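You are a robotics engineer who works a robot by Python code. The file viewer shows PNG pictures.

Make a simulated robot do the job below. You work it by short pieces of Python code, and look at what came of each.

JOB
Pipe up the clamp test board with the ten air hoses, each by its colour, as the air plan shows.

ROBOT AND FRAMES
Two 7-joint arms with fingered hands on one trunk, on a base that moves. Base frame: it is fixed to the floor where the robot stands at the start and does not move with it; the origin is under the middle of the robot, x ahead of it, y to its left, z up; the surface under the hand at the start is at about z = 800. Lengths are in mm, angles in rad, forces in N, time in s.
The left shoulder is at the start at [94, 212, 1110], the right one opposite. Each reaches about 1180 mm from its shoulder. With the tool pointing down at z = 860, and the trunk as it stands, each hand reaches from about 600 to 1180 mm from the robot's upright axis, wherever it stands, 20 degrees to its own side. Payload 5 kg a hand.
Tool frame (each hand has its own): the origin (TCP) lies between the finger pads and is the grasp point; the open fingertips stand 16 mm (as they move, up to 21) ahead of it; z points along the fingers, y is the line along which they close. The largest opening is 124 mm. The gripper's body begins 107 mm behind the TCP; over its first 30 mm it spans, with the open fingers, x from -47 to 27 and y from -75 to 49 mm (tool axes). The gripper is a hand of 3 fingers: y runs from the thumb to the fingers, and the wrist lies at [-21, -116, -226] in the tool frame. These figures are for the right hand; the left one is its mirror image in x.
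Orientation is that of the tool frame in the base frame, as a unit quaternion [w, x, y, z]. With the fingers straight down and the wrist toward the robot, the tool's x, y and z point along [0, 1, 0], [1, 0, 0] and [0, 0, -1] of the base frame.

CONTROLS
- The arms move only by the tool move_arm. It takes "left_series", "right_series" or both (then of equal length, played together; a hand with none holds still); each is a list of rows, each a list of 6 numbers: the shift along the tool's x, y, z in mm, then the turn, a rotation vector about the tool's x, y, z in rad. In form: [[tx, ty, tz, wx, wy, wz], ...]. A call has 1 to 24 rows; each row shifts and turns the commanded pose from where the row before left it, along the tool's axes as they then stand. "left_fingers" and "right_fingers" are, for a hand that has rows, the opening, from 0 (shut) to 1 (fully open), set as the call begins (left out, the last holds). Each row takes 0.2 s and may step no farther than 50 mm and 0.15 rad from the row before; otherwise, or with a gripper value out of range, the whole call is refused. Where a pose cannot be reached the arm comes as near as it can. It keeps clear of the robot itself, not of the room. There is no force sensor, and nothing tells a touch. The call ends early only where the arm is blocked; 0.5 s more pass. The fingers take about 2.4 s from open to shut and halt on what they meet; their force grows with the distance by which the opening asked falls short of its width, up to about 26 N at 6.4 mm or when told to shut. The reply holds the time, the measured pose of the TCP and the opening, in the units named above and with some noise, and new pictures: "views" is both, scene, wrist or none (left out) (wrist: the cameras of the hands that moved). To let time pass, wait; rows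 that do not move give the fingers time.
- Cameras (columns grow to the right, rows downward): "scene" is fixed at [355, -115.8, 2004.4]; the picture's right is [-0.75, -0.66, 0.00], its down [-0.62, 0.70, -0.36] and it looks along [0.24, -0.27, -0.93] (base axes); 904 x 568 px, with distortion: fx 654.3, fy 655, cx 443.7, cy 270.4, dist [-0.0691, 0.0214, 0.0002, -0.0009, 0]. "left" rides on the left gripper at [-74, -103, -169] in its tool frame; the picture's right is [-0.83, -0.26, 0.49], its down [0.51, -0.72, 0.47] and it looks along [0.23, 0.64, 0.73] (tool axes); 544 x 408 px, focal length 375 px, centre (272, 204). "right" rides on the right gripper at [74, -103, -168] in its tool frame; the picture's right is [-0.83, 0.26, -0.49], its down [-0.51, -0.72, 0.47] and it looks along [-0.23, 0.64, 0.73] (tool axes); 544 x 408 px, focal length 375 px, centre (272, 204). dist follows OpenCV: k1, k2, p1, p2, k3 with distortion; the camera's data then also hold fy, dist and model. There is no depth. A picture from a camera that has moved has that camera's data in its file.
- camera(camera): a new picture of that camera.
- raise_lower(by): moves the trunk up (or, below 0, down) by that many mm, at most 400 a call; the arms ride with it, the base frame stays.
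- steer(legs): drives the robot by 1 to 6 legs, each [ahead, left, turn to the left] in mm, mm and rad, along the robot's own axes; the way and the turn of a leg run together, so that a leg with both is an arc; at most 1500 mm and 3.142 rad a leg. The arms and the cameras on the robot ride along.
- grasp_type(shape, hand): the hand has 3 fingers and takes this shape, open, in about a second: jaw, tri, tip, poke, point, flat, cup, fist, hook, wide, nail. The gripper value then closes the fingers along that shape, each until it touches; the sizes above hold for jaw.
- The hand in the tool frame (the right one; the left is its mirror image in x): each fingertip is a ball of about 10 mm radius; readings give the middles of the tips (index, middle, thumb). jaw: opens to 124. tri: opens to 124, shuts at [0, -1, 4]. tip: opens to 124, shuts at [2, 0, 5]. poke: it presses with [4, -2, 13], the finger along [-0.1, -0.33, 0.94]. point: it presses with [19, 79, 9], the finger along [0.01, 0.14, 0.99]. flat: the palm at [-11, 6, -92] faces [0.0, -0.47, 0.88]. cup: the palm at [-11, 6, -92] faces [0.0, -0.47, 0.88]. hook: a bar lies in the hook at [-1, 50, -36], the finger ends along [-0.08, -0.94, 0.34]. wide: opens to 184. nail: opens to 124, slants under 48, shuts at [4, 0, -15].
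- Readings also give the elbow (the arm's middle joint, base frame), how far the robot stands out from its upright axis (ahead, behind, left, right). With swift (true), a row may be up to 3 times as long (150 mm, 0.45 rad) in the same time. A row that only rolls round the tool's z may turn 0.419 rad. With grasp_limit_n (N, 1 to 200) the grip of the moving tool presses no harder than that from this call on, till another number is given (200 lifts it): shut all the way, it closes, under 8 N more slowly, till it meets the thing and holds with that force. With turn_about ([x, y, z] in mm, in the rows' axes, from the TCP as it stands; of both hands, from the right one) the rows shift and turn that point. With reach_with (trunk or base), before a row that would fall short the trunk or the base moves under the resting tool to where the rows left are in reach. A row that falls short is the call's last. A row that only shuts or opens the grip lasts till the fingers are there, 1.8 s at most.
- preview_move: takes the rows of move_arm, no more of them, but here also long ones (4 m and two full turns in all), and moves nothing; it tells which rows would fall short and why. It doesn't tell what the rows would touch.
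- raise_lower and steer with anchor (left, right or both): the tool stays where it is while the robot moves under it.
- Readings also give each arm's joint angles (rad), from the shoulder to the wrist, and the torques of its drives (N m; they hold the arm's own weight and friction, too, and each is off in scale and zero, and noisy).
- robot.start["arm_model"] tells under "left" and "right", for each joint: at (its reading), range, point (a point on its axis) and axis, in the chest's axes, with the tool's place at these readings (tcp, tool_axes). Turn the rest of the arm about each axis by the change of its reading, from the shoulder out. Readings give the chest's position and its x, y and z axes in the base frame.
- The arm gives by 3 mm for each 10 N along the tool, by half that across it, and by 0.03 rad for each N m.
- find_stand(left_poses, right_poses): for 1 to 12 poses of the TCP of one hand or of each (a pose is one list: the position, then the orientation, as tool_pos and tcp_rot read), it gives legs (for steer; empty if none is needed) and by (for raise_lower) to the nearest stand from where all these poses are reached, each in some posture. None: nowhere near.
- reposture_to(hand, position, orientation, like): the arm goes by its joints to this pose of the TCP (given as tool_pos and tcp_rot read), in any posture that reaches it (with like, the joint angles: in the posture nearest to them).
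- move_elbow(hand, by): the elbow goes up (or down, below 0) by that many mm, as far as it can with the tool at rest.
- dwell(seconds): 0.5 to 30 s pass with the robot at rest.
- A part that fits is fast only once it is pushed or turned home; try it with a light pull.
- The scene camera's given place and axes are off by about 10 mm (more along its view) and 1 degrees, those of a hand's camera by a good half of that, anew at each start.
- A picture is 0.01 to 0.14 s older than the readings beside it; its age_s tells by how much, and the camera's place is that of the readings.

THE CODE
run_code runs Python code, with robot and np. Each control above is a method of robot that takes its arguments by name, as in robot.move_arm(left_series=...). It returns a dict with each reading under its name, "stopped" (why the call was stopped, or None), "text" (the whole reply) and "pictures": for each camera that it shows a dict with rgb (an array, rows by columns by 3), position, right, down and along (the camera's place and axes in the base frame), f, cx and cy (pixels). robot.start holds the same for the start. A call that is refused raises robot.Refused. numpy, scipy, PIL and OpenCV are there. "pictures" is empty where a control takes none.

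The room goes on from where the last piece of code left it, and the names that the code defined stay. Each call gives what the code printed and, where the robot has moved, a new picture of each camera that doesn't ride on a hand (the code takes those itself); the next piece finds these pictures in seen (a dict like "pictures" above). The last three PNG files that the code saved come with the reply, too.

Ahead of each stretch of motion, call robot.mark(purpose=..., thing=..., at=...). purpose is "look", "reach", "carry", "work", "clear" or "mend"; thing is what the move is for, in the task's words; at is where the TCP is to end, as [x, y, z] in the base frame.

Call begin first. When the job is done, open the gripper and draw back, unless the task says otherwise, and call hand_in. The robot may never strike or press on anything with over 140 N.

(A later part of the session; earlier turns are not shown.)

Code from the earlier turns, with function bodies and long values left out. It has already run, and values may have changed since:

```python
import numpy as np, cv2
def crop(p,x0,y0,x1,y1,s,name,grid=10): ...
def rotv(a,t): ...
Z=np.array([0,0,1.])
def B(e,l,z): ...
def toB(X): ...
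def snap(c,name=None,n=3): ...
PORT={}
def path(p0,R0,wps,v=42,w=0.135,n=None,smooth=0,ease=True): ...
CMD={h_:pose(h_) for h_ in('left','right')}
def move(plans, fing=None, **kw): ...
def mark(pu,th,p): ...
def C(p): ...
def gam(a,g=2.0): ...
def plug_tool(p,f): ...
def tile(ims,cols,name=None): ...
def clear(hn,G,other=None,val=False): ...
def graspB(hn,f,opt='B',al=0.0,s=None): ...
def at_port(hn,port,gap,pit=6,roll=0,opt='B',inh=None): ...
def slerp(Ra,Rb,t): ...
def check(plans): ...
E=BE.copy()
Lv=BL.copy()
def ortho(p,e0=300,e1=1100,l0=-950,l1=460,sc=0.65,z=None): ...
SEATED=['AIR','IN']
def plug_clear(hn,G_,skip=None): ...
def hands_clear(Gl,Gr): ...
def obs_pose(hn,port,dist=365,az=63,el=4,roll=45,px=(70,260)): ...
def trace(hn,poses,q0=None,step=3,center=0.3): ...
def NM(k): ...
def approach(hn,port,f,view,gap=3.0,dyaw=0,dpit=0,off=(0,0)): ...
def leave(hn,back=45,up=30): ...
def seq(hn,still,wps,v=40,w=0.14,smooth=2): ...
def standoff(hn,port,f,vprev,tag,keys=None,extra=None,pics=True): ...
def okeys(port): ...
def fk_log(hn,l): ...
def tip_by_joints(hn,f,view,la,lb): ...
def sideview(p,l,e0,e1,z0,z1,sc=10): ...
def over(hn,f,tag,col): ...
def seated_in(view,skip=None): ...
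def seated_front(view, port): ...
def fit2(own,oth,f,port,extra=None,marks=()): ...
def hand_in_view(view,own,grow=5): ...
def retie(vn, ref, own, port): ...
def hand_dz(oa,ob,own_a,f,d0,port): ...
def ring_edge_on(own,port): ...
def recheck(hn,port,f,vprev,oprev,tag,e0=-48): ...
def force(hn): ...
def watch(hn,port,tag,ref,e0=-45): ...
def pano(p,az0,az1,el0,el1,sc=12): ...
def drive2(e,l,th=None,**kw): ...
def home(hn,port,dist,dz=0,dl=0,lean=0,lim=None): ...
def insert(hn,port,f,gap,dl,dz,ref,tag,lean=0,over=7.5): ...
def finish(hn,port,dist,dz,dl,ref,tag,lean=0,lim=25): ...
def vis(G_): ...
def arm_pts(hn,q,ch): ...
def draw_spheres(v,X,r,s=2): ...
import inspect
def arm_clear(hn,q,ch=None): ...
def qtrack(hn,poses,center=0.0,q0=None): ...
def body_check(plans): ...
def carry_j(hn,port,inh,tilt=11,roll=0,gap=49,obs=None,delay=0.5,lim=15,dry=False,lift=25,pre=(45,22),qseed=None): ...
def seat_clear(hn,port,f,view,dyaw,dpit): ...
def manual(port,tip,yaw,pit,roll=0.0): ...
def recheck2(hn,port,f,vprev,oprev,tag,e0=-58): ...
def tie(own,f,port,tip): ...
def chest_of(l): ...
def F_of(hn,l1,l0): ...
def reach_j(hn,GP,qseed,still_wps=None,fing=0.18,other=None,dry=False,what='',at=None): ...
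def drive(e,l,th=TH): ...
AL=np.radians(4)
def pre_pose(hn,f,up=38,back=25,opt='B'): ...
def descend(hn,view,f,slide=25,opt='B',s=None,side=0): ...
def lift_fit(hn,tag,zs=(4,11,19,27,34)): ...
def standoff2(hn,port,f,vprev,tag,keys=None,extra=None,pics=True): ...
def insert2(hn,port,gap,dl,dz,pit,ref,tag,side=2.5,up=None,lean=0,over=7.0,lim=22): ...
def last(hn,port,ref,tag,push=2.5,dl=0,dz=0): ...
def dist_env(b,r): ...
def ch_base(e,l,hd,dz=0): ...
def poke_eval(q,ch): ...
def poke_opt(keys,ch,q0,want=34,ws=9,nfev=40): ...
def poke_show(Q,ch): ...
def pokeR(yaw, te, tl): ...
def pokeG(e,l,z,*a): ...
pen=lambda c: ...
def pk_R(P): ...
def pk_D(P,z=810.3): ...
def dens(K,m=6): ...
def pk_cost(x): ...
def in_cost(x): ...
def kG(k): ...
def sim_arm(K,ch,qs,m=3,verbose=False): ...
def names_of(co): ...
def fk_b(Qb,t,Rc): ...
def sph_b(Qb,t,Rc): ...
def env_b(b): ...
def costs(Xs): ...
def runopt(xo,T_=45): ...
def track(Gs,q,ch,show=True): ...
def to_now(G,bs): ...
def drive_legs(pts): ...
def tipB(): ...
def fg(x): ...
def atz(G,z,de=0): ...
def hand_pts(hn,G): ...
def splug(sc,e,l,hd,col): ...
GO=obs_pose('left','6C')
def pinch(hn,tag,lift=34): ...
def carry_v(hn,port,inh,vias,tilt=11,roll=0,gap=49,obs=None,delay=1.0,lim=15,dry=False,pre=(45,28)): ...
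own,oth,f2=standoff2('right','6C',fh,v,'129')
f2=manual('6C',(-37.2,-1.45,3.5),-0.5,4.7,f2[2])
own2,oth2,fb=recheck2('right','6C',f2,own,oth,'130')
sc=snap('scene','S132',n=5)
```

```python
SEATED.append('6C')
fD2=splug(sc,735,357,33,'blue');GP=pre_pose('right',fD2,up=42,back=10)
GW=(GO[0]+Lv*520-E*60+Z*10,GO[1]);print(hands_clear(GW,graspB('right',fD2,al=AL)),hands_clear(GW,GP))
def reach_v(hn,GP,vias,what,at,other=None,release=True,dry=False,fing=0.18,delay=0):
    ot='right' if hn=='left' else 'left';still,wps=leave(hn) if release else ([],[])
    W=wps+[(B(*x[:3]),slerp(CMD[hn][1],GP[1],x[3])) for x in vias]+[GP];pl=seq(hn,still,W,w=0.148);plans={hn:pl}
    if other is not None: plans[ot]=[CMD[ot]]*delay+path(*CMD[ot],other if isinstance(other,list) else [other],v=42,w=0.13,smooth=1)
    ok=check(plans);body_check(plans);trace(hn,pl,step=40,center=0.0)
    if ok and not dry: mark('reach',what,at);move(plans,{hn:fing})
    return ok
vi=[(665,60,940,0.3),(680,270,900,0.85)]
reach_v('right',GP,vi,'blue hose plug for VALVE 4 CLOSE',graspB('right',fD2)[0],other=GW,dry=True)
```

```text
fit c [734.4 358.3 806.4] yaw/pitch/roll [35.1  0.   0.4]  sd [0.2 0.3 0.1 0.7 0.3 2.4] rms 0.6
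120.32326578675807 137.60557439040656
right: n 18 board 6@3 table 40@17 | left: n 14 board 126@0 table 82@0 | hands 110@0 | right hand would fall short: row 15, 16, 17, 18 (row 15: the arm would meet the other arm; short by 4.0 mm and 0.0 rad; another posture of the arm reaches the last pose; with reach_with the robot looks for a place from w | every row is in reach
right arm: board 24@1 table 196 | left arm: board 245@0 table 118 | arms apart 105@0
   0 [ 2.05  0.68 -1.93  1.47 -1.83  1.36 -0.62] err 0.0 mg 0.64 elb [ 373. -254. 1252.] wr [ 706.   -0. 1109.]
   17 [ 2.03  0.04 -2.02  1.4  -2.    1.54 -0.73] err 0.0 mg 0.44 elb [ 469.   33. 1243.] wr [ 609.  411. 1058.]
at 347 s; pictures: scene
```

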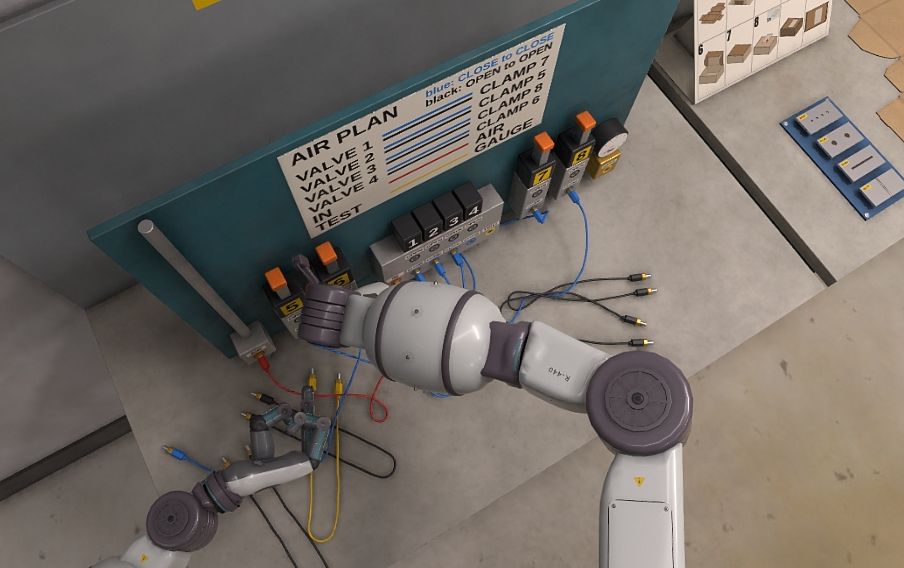

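```python
src=inspect.getsource(check);i=src.index("    ok=True")
src=src[:i]+"""    st=int(np.ceil(n/24));t=robot.preview_move(**{h_+'_series':rows_of(*CMD[h_],full[h_][::-1][::st][::-1]) for h_ in plans})['text'].split('\\n')[0];ok=t.startswith('every row');o.append(t[:220])
    print(' | '.join(o));return ok
"""
exec(src)
if reach_v('right',GP,vi,'blue hose plug for VALVE 4 CLOSE',graspB('right',fD2)[0],other=GW):
    v,fa=over('right',fD2,'133','blue')
```

```text
right: n 18 board 6@3 table 40@17 | left: n 14 board 126@0 table 82@0 | hands 110@0 | every row is in reach
right arm: board 24@1 table 196 | left arm: board 245@0 table 118 | arms apart 105@0
   0 [ 2.05  0.68 -1.93  1.47 -1.83  1.36 -0.62] err 0.0 mg 0.64 elb [ 373. -254. 1252.] wr [ 706.   -0. 1109.]
   17 [ 2.03  0.04 -2.02  1.4  -2.    1.54 -0.73] err 0.0 mg 0.44 elb [ 469.   33. 1243.] wr [ 609.  411. 1058.]
right t 350.8 B [705.6 336.  835.4] open 23.2 tips [5.7, 21.2, -13.6] [1.6, -22.0, -16.9] q [2.023, 0.038, -2.014, 1.393, -2.009, 1.545, -0.735] elb [ 468.   31. 1244.]
   err [-0.2 -1.6  0.4] [-4. -1. -1.]
left t 350.8 B [597.  606.5 986.5] open 0.0 tips [-4.7, 1.5, 3.8] [-8.2, -3.9, -49.7] q [1.044, 1.361, -0.977, 1.604, -0.059, 1.189, -0.658] elb [ 109.  917. 1160.]
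   err [-1.1  0.1  1.3] [-0. -0. -2.]
fit c [733.9 358.2 806.6] yaw/pitch/roll [35.1 -0.9 -9. ]  sd [0.1 0.1 0.2 0.3 0.5 1.3] rms 0.72
at 351 s; pictures: scene, i175.png
```

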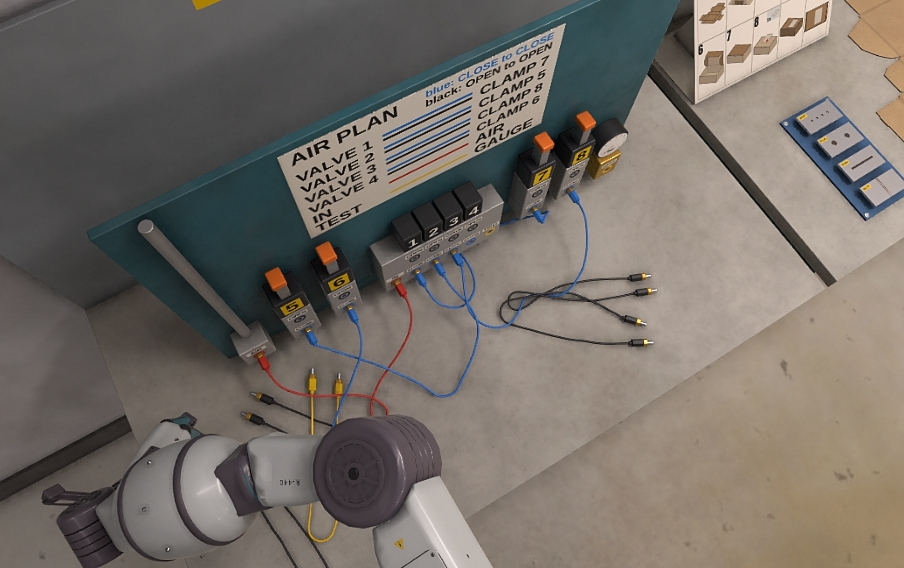

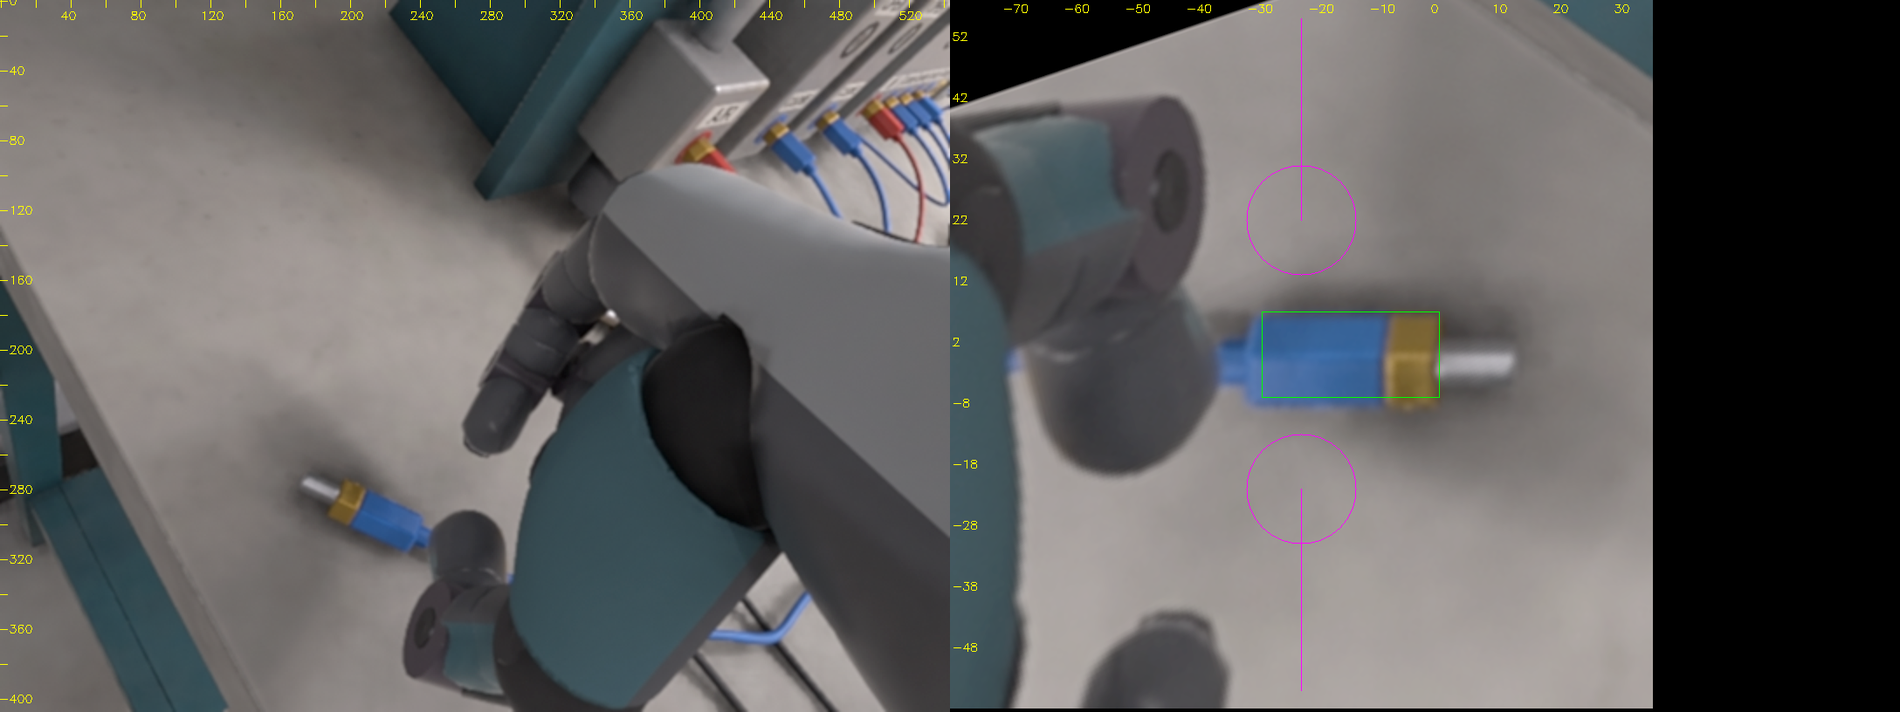

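```python
if descend('right',v,fa,slide=0):
    v,fh=pinch('right','134');inh=plug_tool(v,fh)
    for ro in(-20,-16):
        pit=11-np.degrees(np.arcsin(inh[1][2]));GS=at_port('right','4C',0,pit,ro,'B',inh);print(ro,clear('right',GS),plug_clear('right',GS))
```

```text
right t 351.9 B [712.1 343.7 795.8] open 23.1 tips [5.7, 21.2, -13.6] [1.6, -22.0, -16.9] q [1.965, 0.0, -2.039, 1.311, -2.039, 1.504, -0.74] elb [ 465.   53. 1217.]
   err [-1.5 -1.5  2.6] [-3. -3.  3.]
  down z 796.0 dz -0.24
right t 354.5 B [712.2 343.7 796. ] open 8.2 tips [6.7, 12.3, -15.3] [2.3, -17.2, -16.7] q [1.967, 0.0, -2.039, 1.312, -2.039, 1.504, -0.74] elb [ 465.   53. 1217.]
   err [-1.4 -1.4  2.8] [-3. -3.  3.]
  tips apart 29.5
right t 355.9 B [714.5 344.4 828.1] open 4.8 tips [6.2, 10.6, -14.0] [2.4, -14.4, -17.0] q [2.007, 0.014, -2.014, 1.346, -2.014, 1.534, -0.749] elb [ 466.   42. 1235.]
   err [ 0.9 -0.7  0.9] [-3. -3.  3.]
fit c [733.8 361.7 835.2] yaw/pitch/roll [37.2 -3.4 53.5]  sd [0.1 0.4 0.7 0.7 1.  1.8] rms 0.59
  tool: c [26.2 -2.4 -5.2] d [ 0.99 -0.03  0.13] | index [-12.3   6.1 -21.4] thumb [ 12.9   8.7 -24.7]
-20 board 10.8(#13,box1) table 65(#0) (np.float64(11.2), '3C', 11)
-16 board 10.7(#19,box0) table 66(#0) (np.float64(8.6), '3C', 11)
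at 356 s; pictures: scene, i176.png
```

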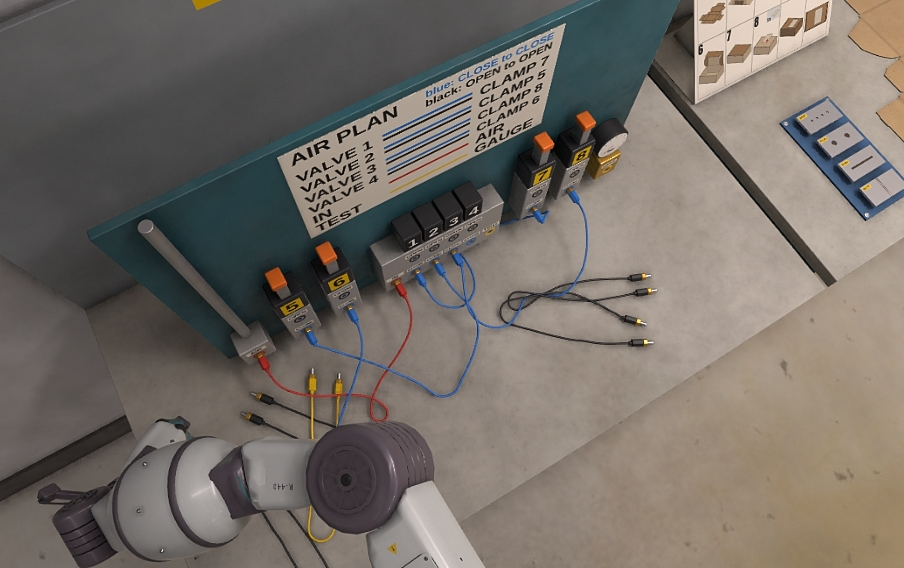

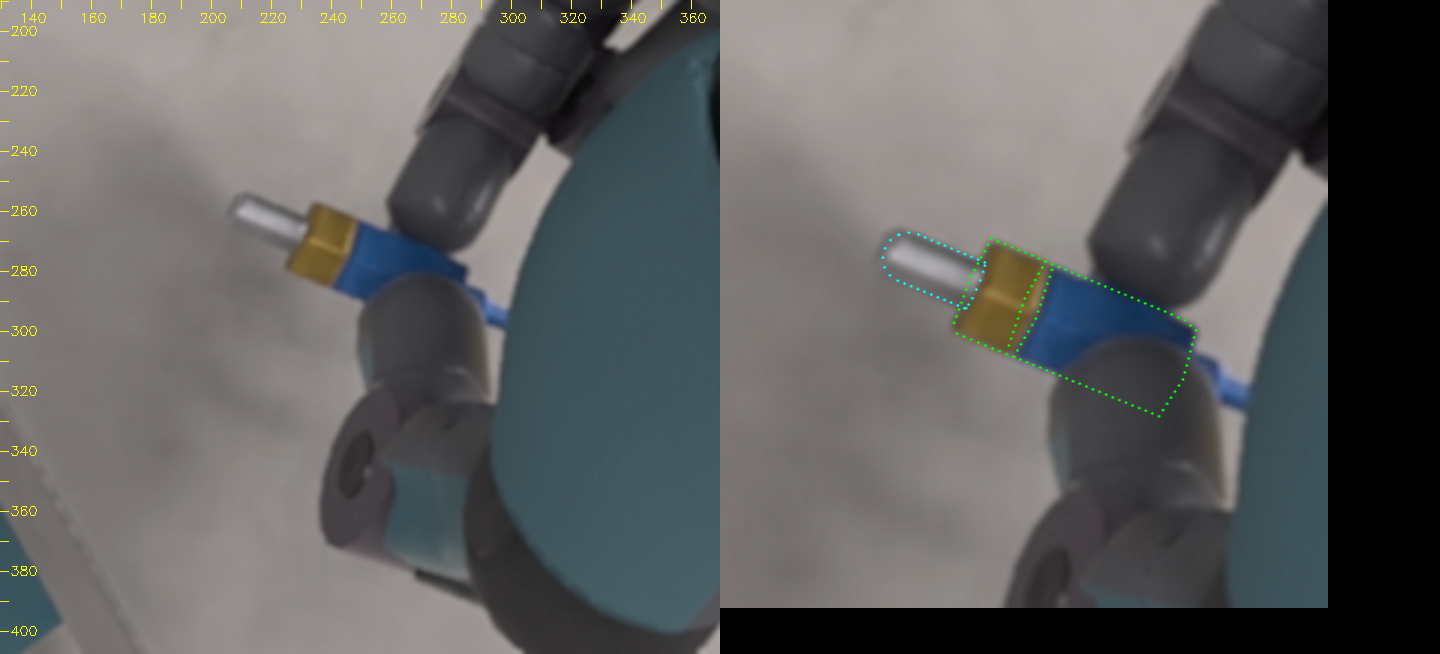

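```python
pit=11-np.degrees(np.arcsin(inh[1][2]));GI=at_port('right','4C',49,pit,-17,'B',inh);R0_=CMD['right'][1];Rh=rotv(E,np.radians(10))@GI[1]
print(toB(GI[1][:,2]).round(2),toB(Rh[:,2]).round(2))
W=[(B(680,310,930),slerp(R0_,Rh,0.3)),(B(640,170,1030),slerp(R0_,Rh,0.8)),(B(635,-20,1030),Rh)]
pr=path(*CMD['right'],W,v=40,w=0.14,smooth=2);GO=obs_pose('left','4C')
pl=[CMD['left']]*6+path(*CMD['left'],[(GO[0]+Lv*480-E*60+Z*10,GO[1])],v=36)
ok=check({'right':pr,'left':pl});body_check({'right':pr,'left':pl});trace('right',pr,center=0.0,step=4)
if ok:
    mark('carry','blue hose plug to VALVE 4 CLOSE',GI[0]+E*49);move({'right':pr,'left':pl},{'right':0},grasp_limit_n=15)
    r=drive_legs([(-51,40,0)])
    sc=snap('scene','S135',n=2);vr=snap('right',None,n=1);tile([gam(crop(vr,0,0,544,408,2,None,20),1.3)],1)
```

```text
[ 0.19  0.29 -0.94] [ 0.19  0.44 -0.88]
right: n 14 board 107@9 table 57@0 | left: n 16 board 235@15 table 91@15 | hands 150@0 | every row is in reach
right arm: board 159@9 table 215 | left arm: board 419@15 table 130 | arms apart 150@0
   0 [ 2.04  0.06 -1.98  1.41 -1.98  1.56 -0.71] err 0.0 mg 0.45 elb [ 466.   24. 1248.] wr [ 612.  406. 1078.]
   4 [ 2.14  0.31 -1.84  1.68 -1.83  1.63 -0.49] err 0.0 mg 0.37 elb [ 446.  -95. 1301.] wr [ 592.  311. 1200.]
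   8 [ 2.19  0.63 -1.75  1.88 -1.71  1.63 -0.37] err 0.0 mg 0.38 elb [ 379. -234. 1318.] wr [ 576.  160. 1272.]
   12 [ 2.2   0.91 -1.75  1.92 -1.71  1.57 -0.49] err 0.0 mg 0.44 elb [ 293. -332. 1305.] wr [ 574.    9. 1277.]
   13 [ 2.2   0.95 -1.75  1.92 -1.71  1.56 -0.53] err 0.0 mg 0.44 elb [ 278. -344. 1303.] wr [ 573.  -15. 1277.]
right t 359.6 B [ 635.2  -20.  1032.2] open 4.6 tips [6.2, 10.6, -14.0] [2.4, -14.4, -17.0] q [2.208, 0.948, -1.763, 1.916, -1.707, 1.56, -0.522] elb [ 281. -345. 1306.]
   err [0.2 0.  2.2] [-2. -3. -4.]
left t 359.6 B [596.4 305.8 983.6] open 0.0 tips [-4.7, 1.5, 3.8] [-8.2, -3.9, -49.7] q [1.192, 1.061, -1.129, 1.937, -0.255, 0.576, -0.524] elb [ 200.  854. 1072.]
   err [-1.8 -0.4 -1.5] [-1. -2.  1.]
[[29.303, -204.081, 0.034]]
left t 362.1 B [622.4 125.  984. ] open 0.0 tips [-4.7, 1.5, 3.8] [-8.2, -3.9, -49.7] q [1.192, 1.063, -1.131, 1.937, -0.255, 0.578, -0.522] elb [ 209.  656. 1076.]
right t 362.1 B [ 670.8 -201.  1031.8] open 4.6 tips [6.2, 10.6, -14.0] [2.4, -14.4, -17.0] q [2.206, 0.948, -1.763, 1.916, -1.707, 1.559, -0.522] elb [ 322. -538. 1307.]
base [-45.7  42.1] 0.2 None
at 363 s; pictures: scene, i177.png
```

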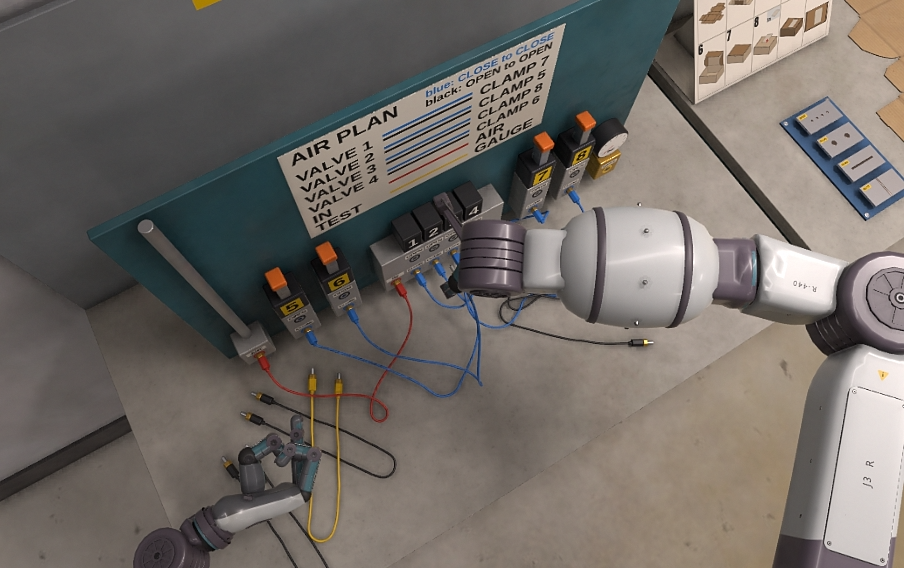

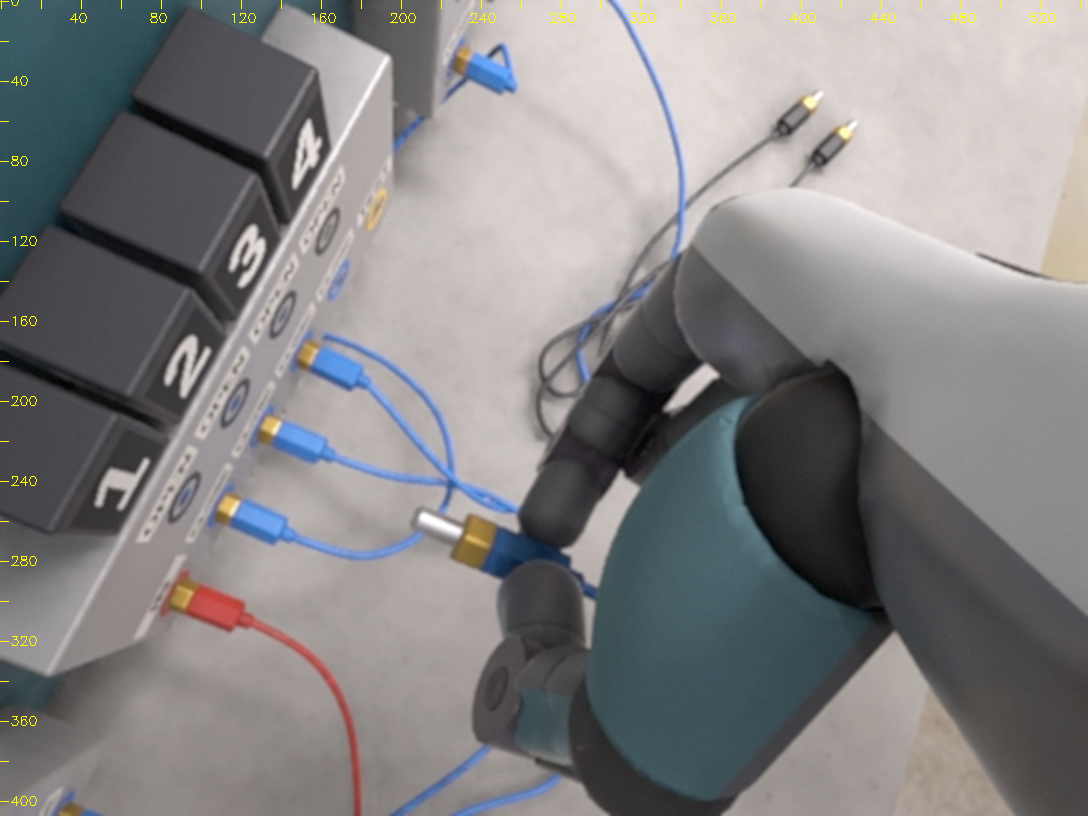

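```python
GO=obs_pose('left','4C',el=13)
P_=carry_v('right','4C',inh,[(672,-280,955,0.7)],11,-17,obs=GO,delay=2,dry=True)
if True:
    P_=carry_v('right','4C',inh,[(672,-280,955,0.7)],11,-17,obs=GO,delay=2) if hands_clear(GO,at_port('right','4C',49,3.5,-17,'B',inh))>40 else None
own,oth,f2=standoff2('right','4C',fh,v,'136')
```

```text
plug pitch 3.5 | seated board 10.8(#13,box1) table 66(#0) (np.float64(9.2), '3C', 11) cam e 803.4
right: n 7 board 60@6 table 65@6 | left: n 12 board 111@11 table 89@0 | hands 47@11 | every row is in reach
right arm: board 104@11 table 246 | left arm: board 151@11 table 129 | arms apart 45@11
[150.1, 132.9, 114.7, 98.6, 77.7, 57.4, 37.6]
   0 [ 2.19  0.97 -1.79  1.92 -1.75  1.55 -0.53] err 0.0 mg 0.46 elb [ 319. -544. 1301.] wr [ 609. -212. 1257.]
   6 [ 2.03  0.92 -1.91  1.72 -1.97  1.42 -0.58] err 0.0 mg 0.59 elb [ 339. -529. 1250.] wr [ 654. -253. 1107.]
plug pitch 3.5 | seated board 10.8(#13,box1) table 66(#0) (np.float64(9.2), '3C', 11) cam e 803.4
right: n 7 board 60@6 table 65@6 | left: n 12 board 111@11 table 89@0 | hands 47@11 | every row is in reach
right arm: board 104@11 table 246 | left arm: board 151@11 table 129 | arms apart 45@11
[150.1, 132.9, 114.7, 98.6, 77.7, 57.4, 37.6]
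   0 [ 2.19  0.97 -1.79  1.92 -1.75  1.55 -0.53] err 0.0 mg 0.46 elb [ 319. -544. 1301.] wr [ 609. -212. 1257.]
   6 [ 2.03  0.92 -1.91  1.72 -1.97  1.42 -0.58] err 0.0 mg 0.59 elb [ 339. -529. 1250.] wr [ 654. -253. 1107.]
right t 365.4 B [ 714.7 -301.4  864.8] open 4.5 tips [6.2, 10.6, -14.0] [2.4, -14.4, -17.0] q [2.035, 0.923, -1.908, 1.724, -1.967, 1.421, -0.578] elb [ 336. -532. 1249.]
   err [-0.6 -0.5  0.3] [ 1. -1.  1.]
left t 365.4 B [ 663.4 -193.7 1003.2] open 0.0 tips [-4.7, 1.5, 3.8] [-8.2, -3.9, -49.7] q [1.737, 0.506, -1.649, 1.794, -0.473, 0.098, -0.072] elb [ 437.  454. 1131.]
   err [-2.  -3.8  2.8] [ 5. -4.  4.]
R136 TEST [-2.6 -1.6] 0.24; 3O(x) [-4.5 -0.2] 0.45; 4C [-2.6 -1.4] 0.34; 4O [-4.  -0.8] 0.46
R136 ['TEST', '4C', '4O'] dv [-1.1 -0.8  0.1  4.9  0.3 -1.4] res 0.24
L136 TEST [-0.5 -0.9] 0.25; 3O [-0.8 -1.5] 0.57; 4C [-1.7 -0.6] 0.24; 4O [-0.6 -1.2] 0.48
L136 ['TEST', '3O', '4C', '4O'] dv [ 0.1  1.3  0.3 -0.2  0.   1. ] res 0.74
fit c [ 738.9 -303.7  875.8] yaw/pitch/roll [-1.2  2.3 12.8]  sd [0.1 0.1 0.2 0.5 0.5 0.9] rms 0.61
  tip rel. port [-37.5  -2.1   0.9] r0 13.0
  tool: c [26.8 -1.4 -4.9] d [ 0.99 -0.01  0.14] | index [-13.1   2.3 -21.8] thumb [ 10.1  12.  -25.8]
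at 365 s; pictures: scene, i178.png, i179.png, i180.png
```

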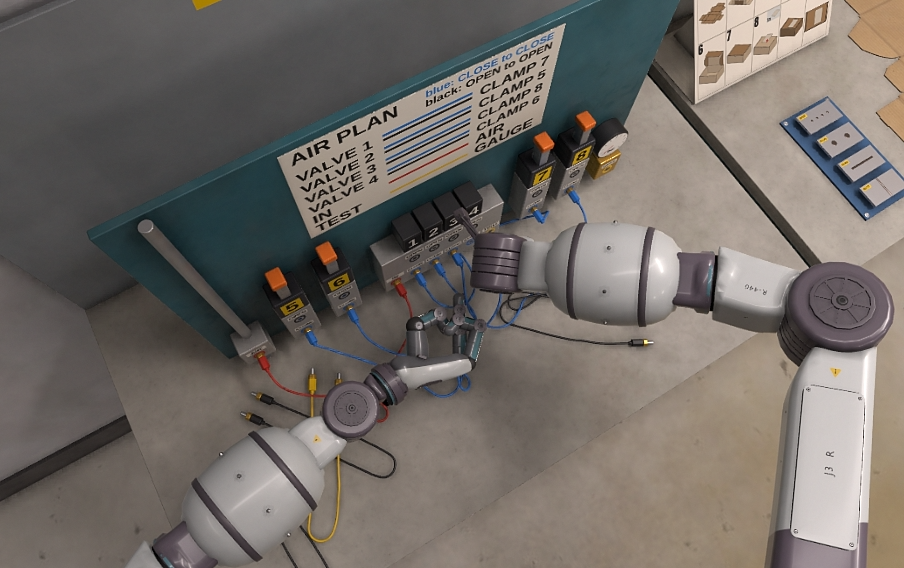

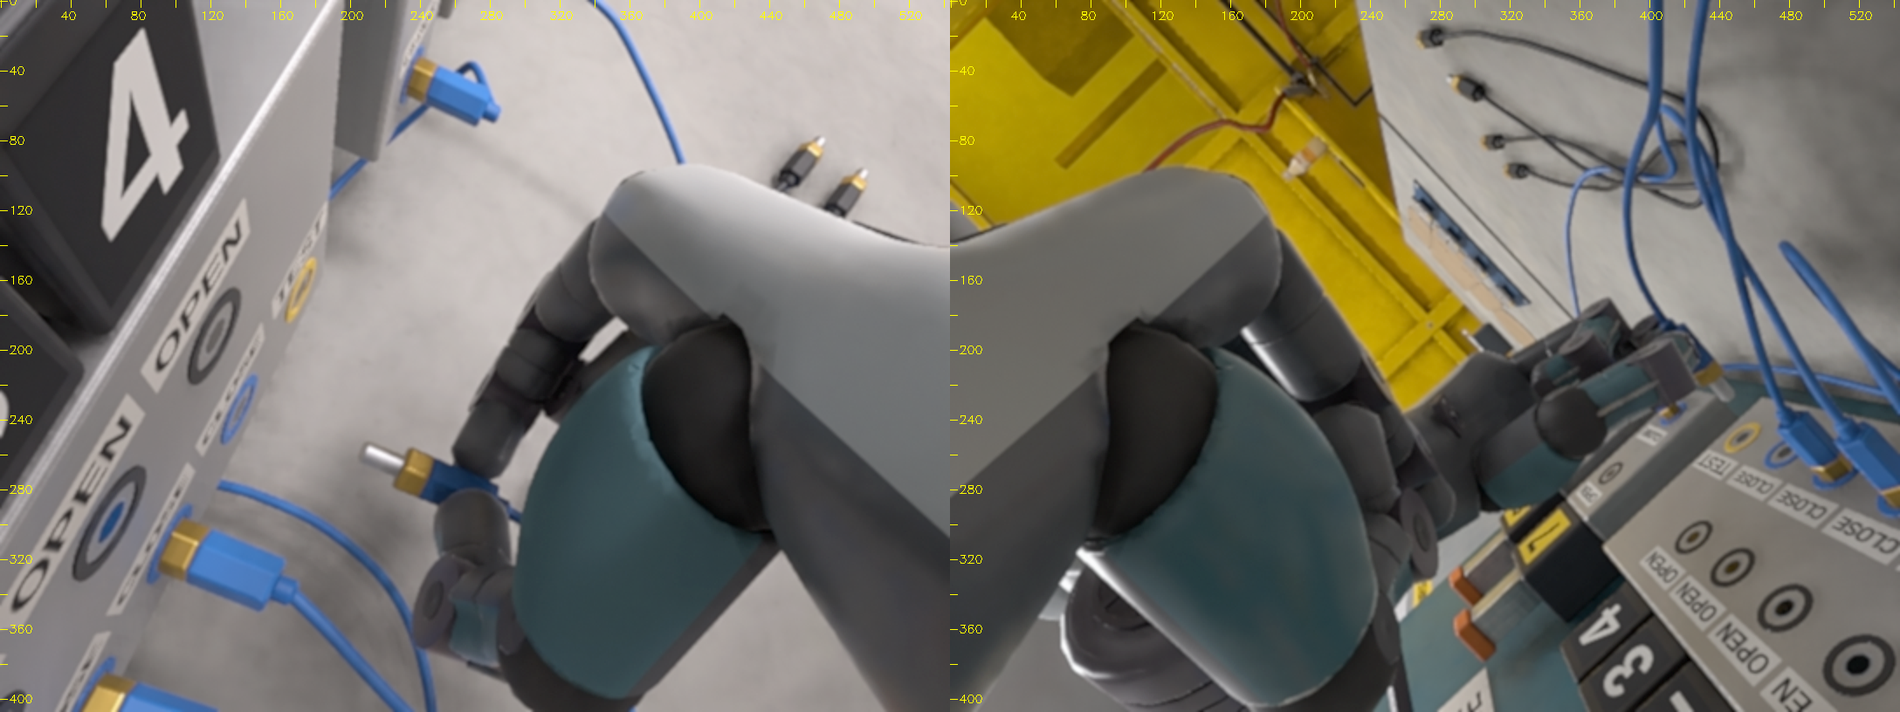

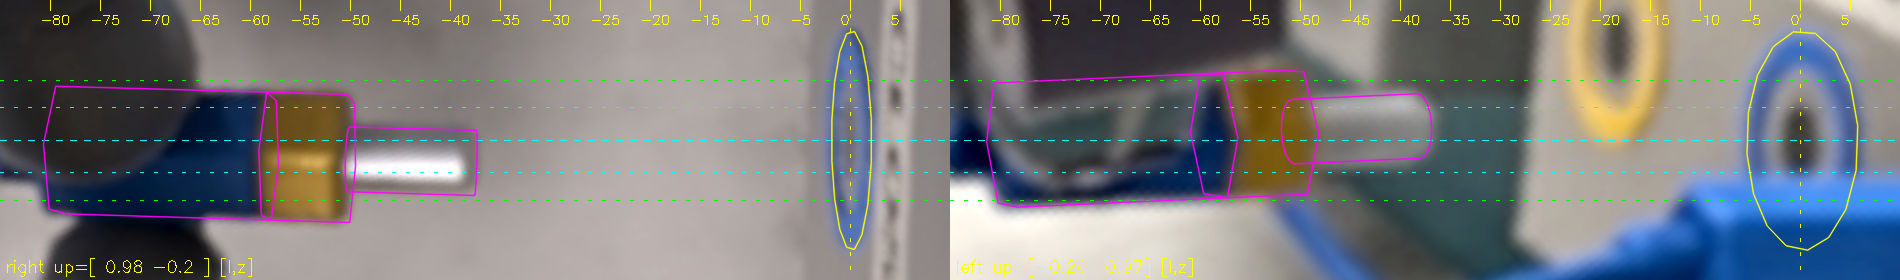

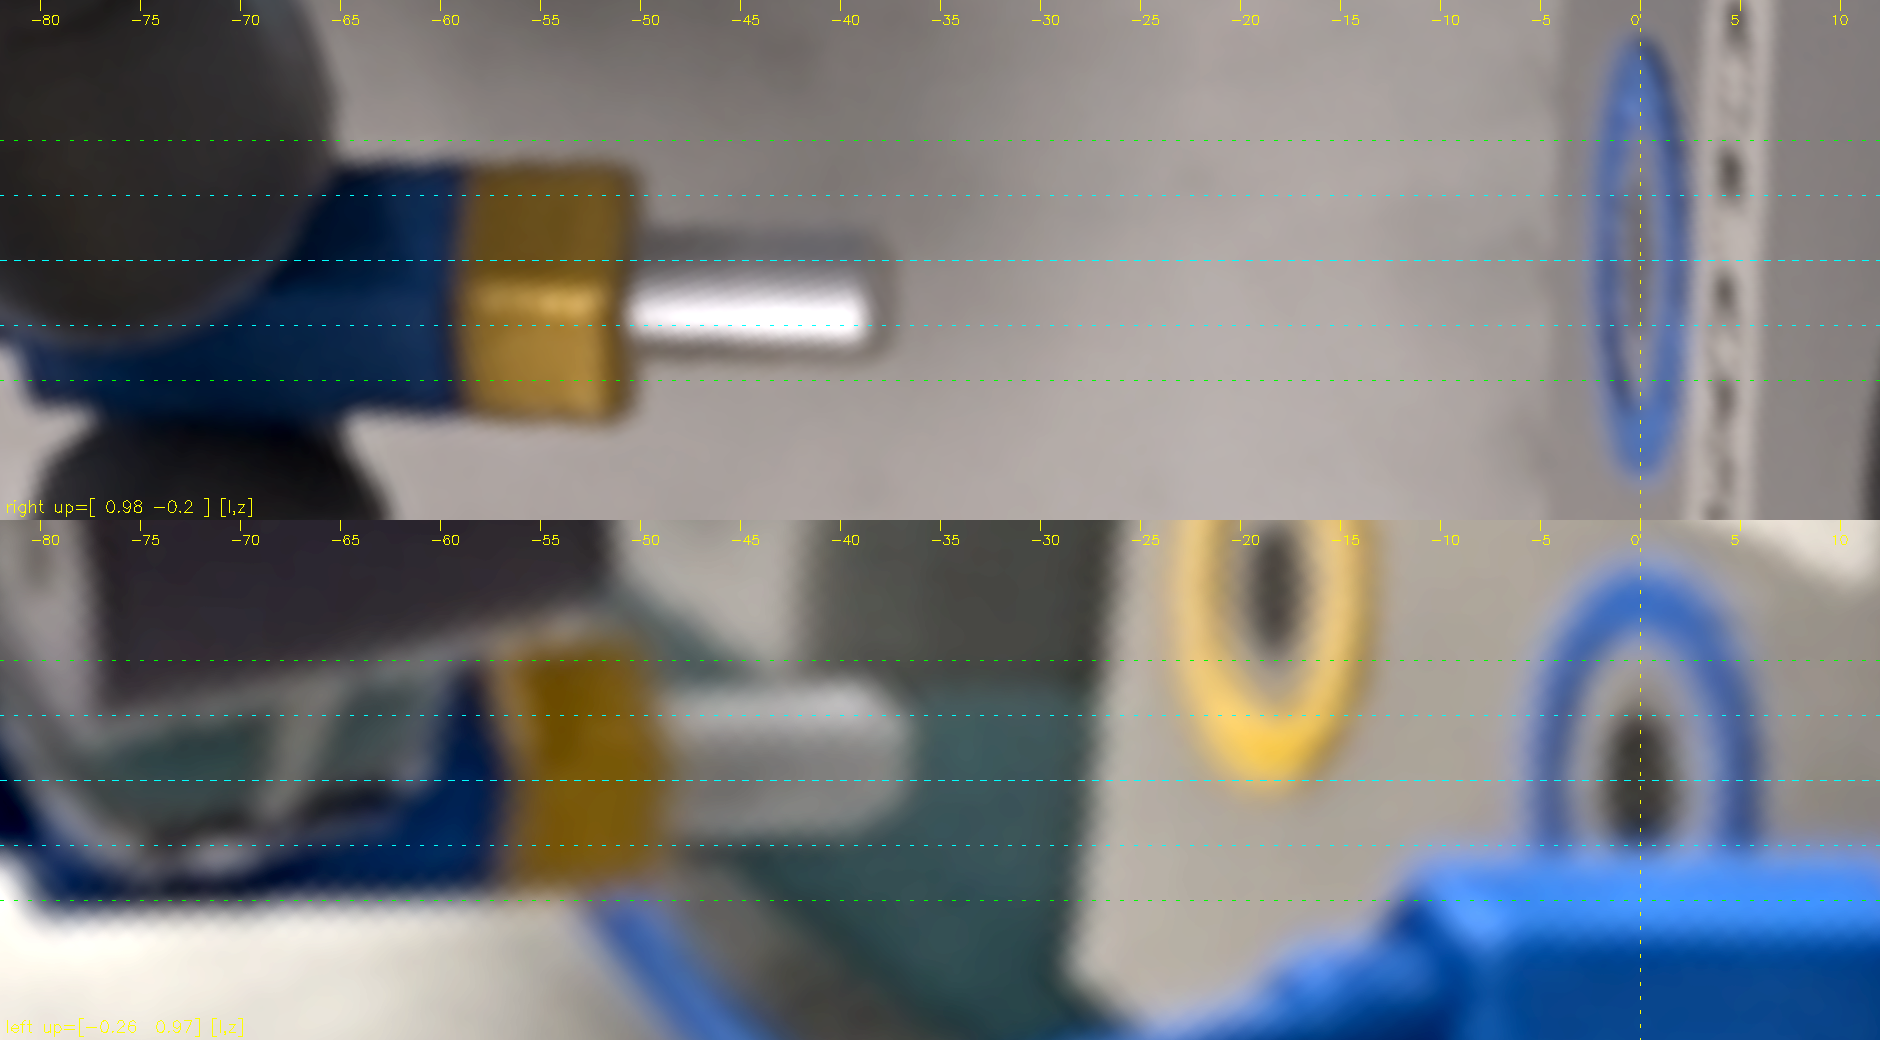

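```python
def lz(own,oth,port,a,b):
    # a, b: pin minus ring, in mm across the two rectified pictures
    N=[]
    for p in(own,oth):
        n=np.cross(PORT[port]-C(p)['position'],E);n/=np.linalg.norm(n);n*=np.sign(n[2]) if abs(n[2])>0.7 else np.sign(n@Lv);N.append([n@Lv,n[2]])
    x=np.linalg.solve(np.array(N),[a,b]);print('l,z',x.round(2));return x
l_,z_=lz(own,oth,'4C',-2.0,1.5)
f2=manual('4C',(-37.3,l_,z_),-0.8,2.3,f2[2])
seat_clear('right','4C',f2,own,-0.7,0)
approach('right','4C',f2,own,gap=5.5,dyaw=-0.7,dpit=0,off=(-0.3,-0.3))
own2,oth2,fb=recheck2('right','4C',f2,own,oth,'137');oth2['mate']=own2
```

```text
l,z [-1.83  1.06]
seated: board 11.0(#19,box0) table 66(#0) (np.float64(8.6), '3C', 11) cam e 803.1
right t 366.4 B [ 745.9 -300.   864.7] open 4.5 tips [6.2, 10.6, -14.0] [2.4, -14.4, -17.0] q [2.021, 0.869, -1.89, 1.623, -1.948, 1.412, -0.616] elb [ 356. -512. 1245.]
   err [-1.2 -1.2  1.5] [ 2. -0.  3.]
  by readings [-4.4  1.  -1. ]
  watcher shift [0.27 0.89] 1606 hand de,dz [3.07 1.1 ] corr 0.88
  ring edge-on e,y,contrast [0.  0.7 0.4]
at 366 s; pictures: scene, i181.png
```

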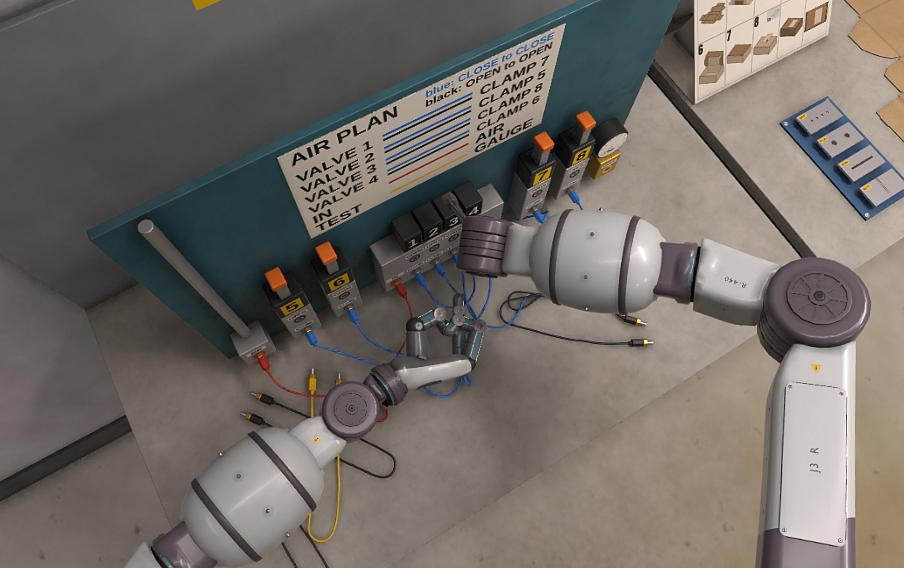

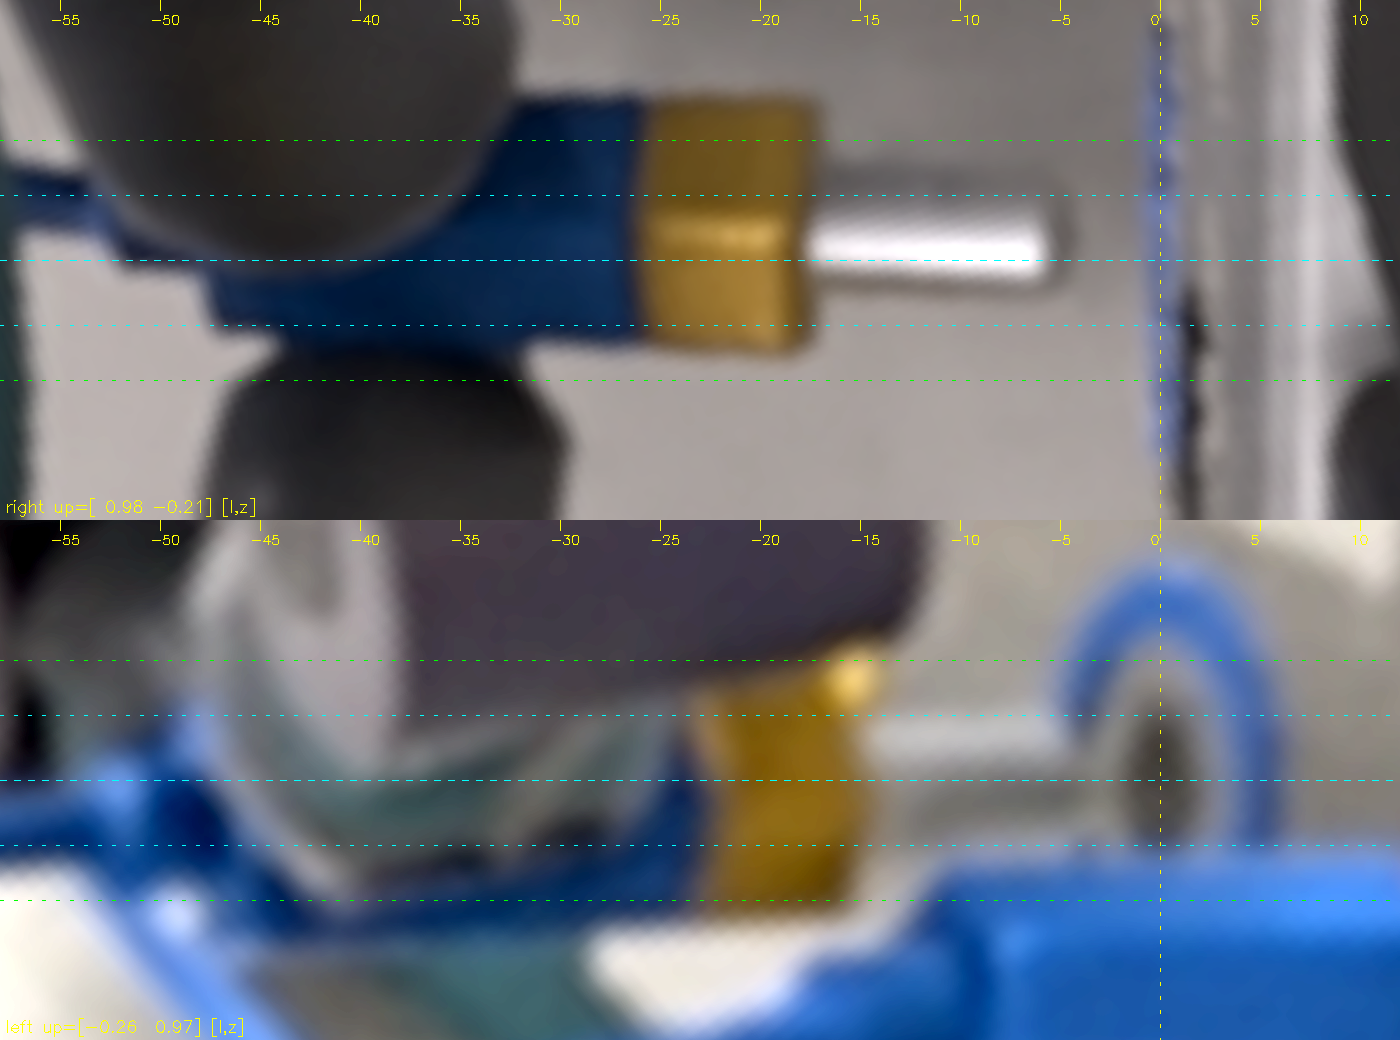

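```python
r=insert2('right','4C',4.5,-0.7,-0.2,2.3,oth2,'138',side=1.5,over=9.0)
print(r)
```

```text
right t 367.6 B [ 754.6 -300.6  863.9] open 4.4 tips [6.2, 10.6, -14.0] [2.8, -15.1, -15.2] q [2.018, 0.855, -1.887, 1.595, -1.946, 1.407, -0.63] elb [ 360. -508. 1245.]
   err [-2.5 -1.5  0.7] [-0. -2.  3.]
hand pushes with [ 1.9 -0.8  1.6] res [-0.4 -0.9  0.2  0.  -1.2  0.3 -1.4] | full [-0.2 -2.4  2.5] [ 0.68 -0.33  0.08]
right t 369.1 B [ 767.9 -300.1  866.8] open 2.5 tips [6.2, 10.6, -14.0] [-0.4, -13.8, -16.7] q [2.012, 0.833, -1.878, 1.55, -1.936, 1.405, -0.649] elb [ 367. -500. 1244.]
   err [-6.4 -2.   2.9] [-2. -4.  0.]
hand pushes with [15.2  1.1 -0.4] res [-0.4 -0.4 -0.1  1.3 -1.   0.3 -0. ] | full [18.7 -0.2 -0.4] [ 0.52  0.94 -0.12]
  camera e 806.7
None
at 369 s; pictures: scene, i182.png
```

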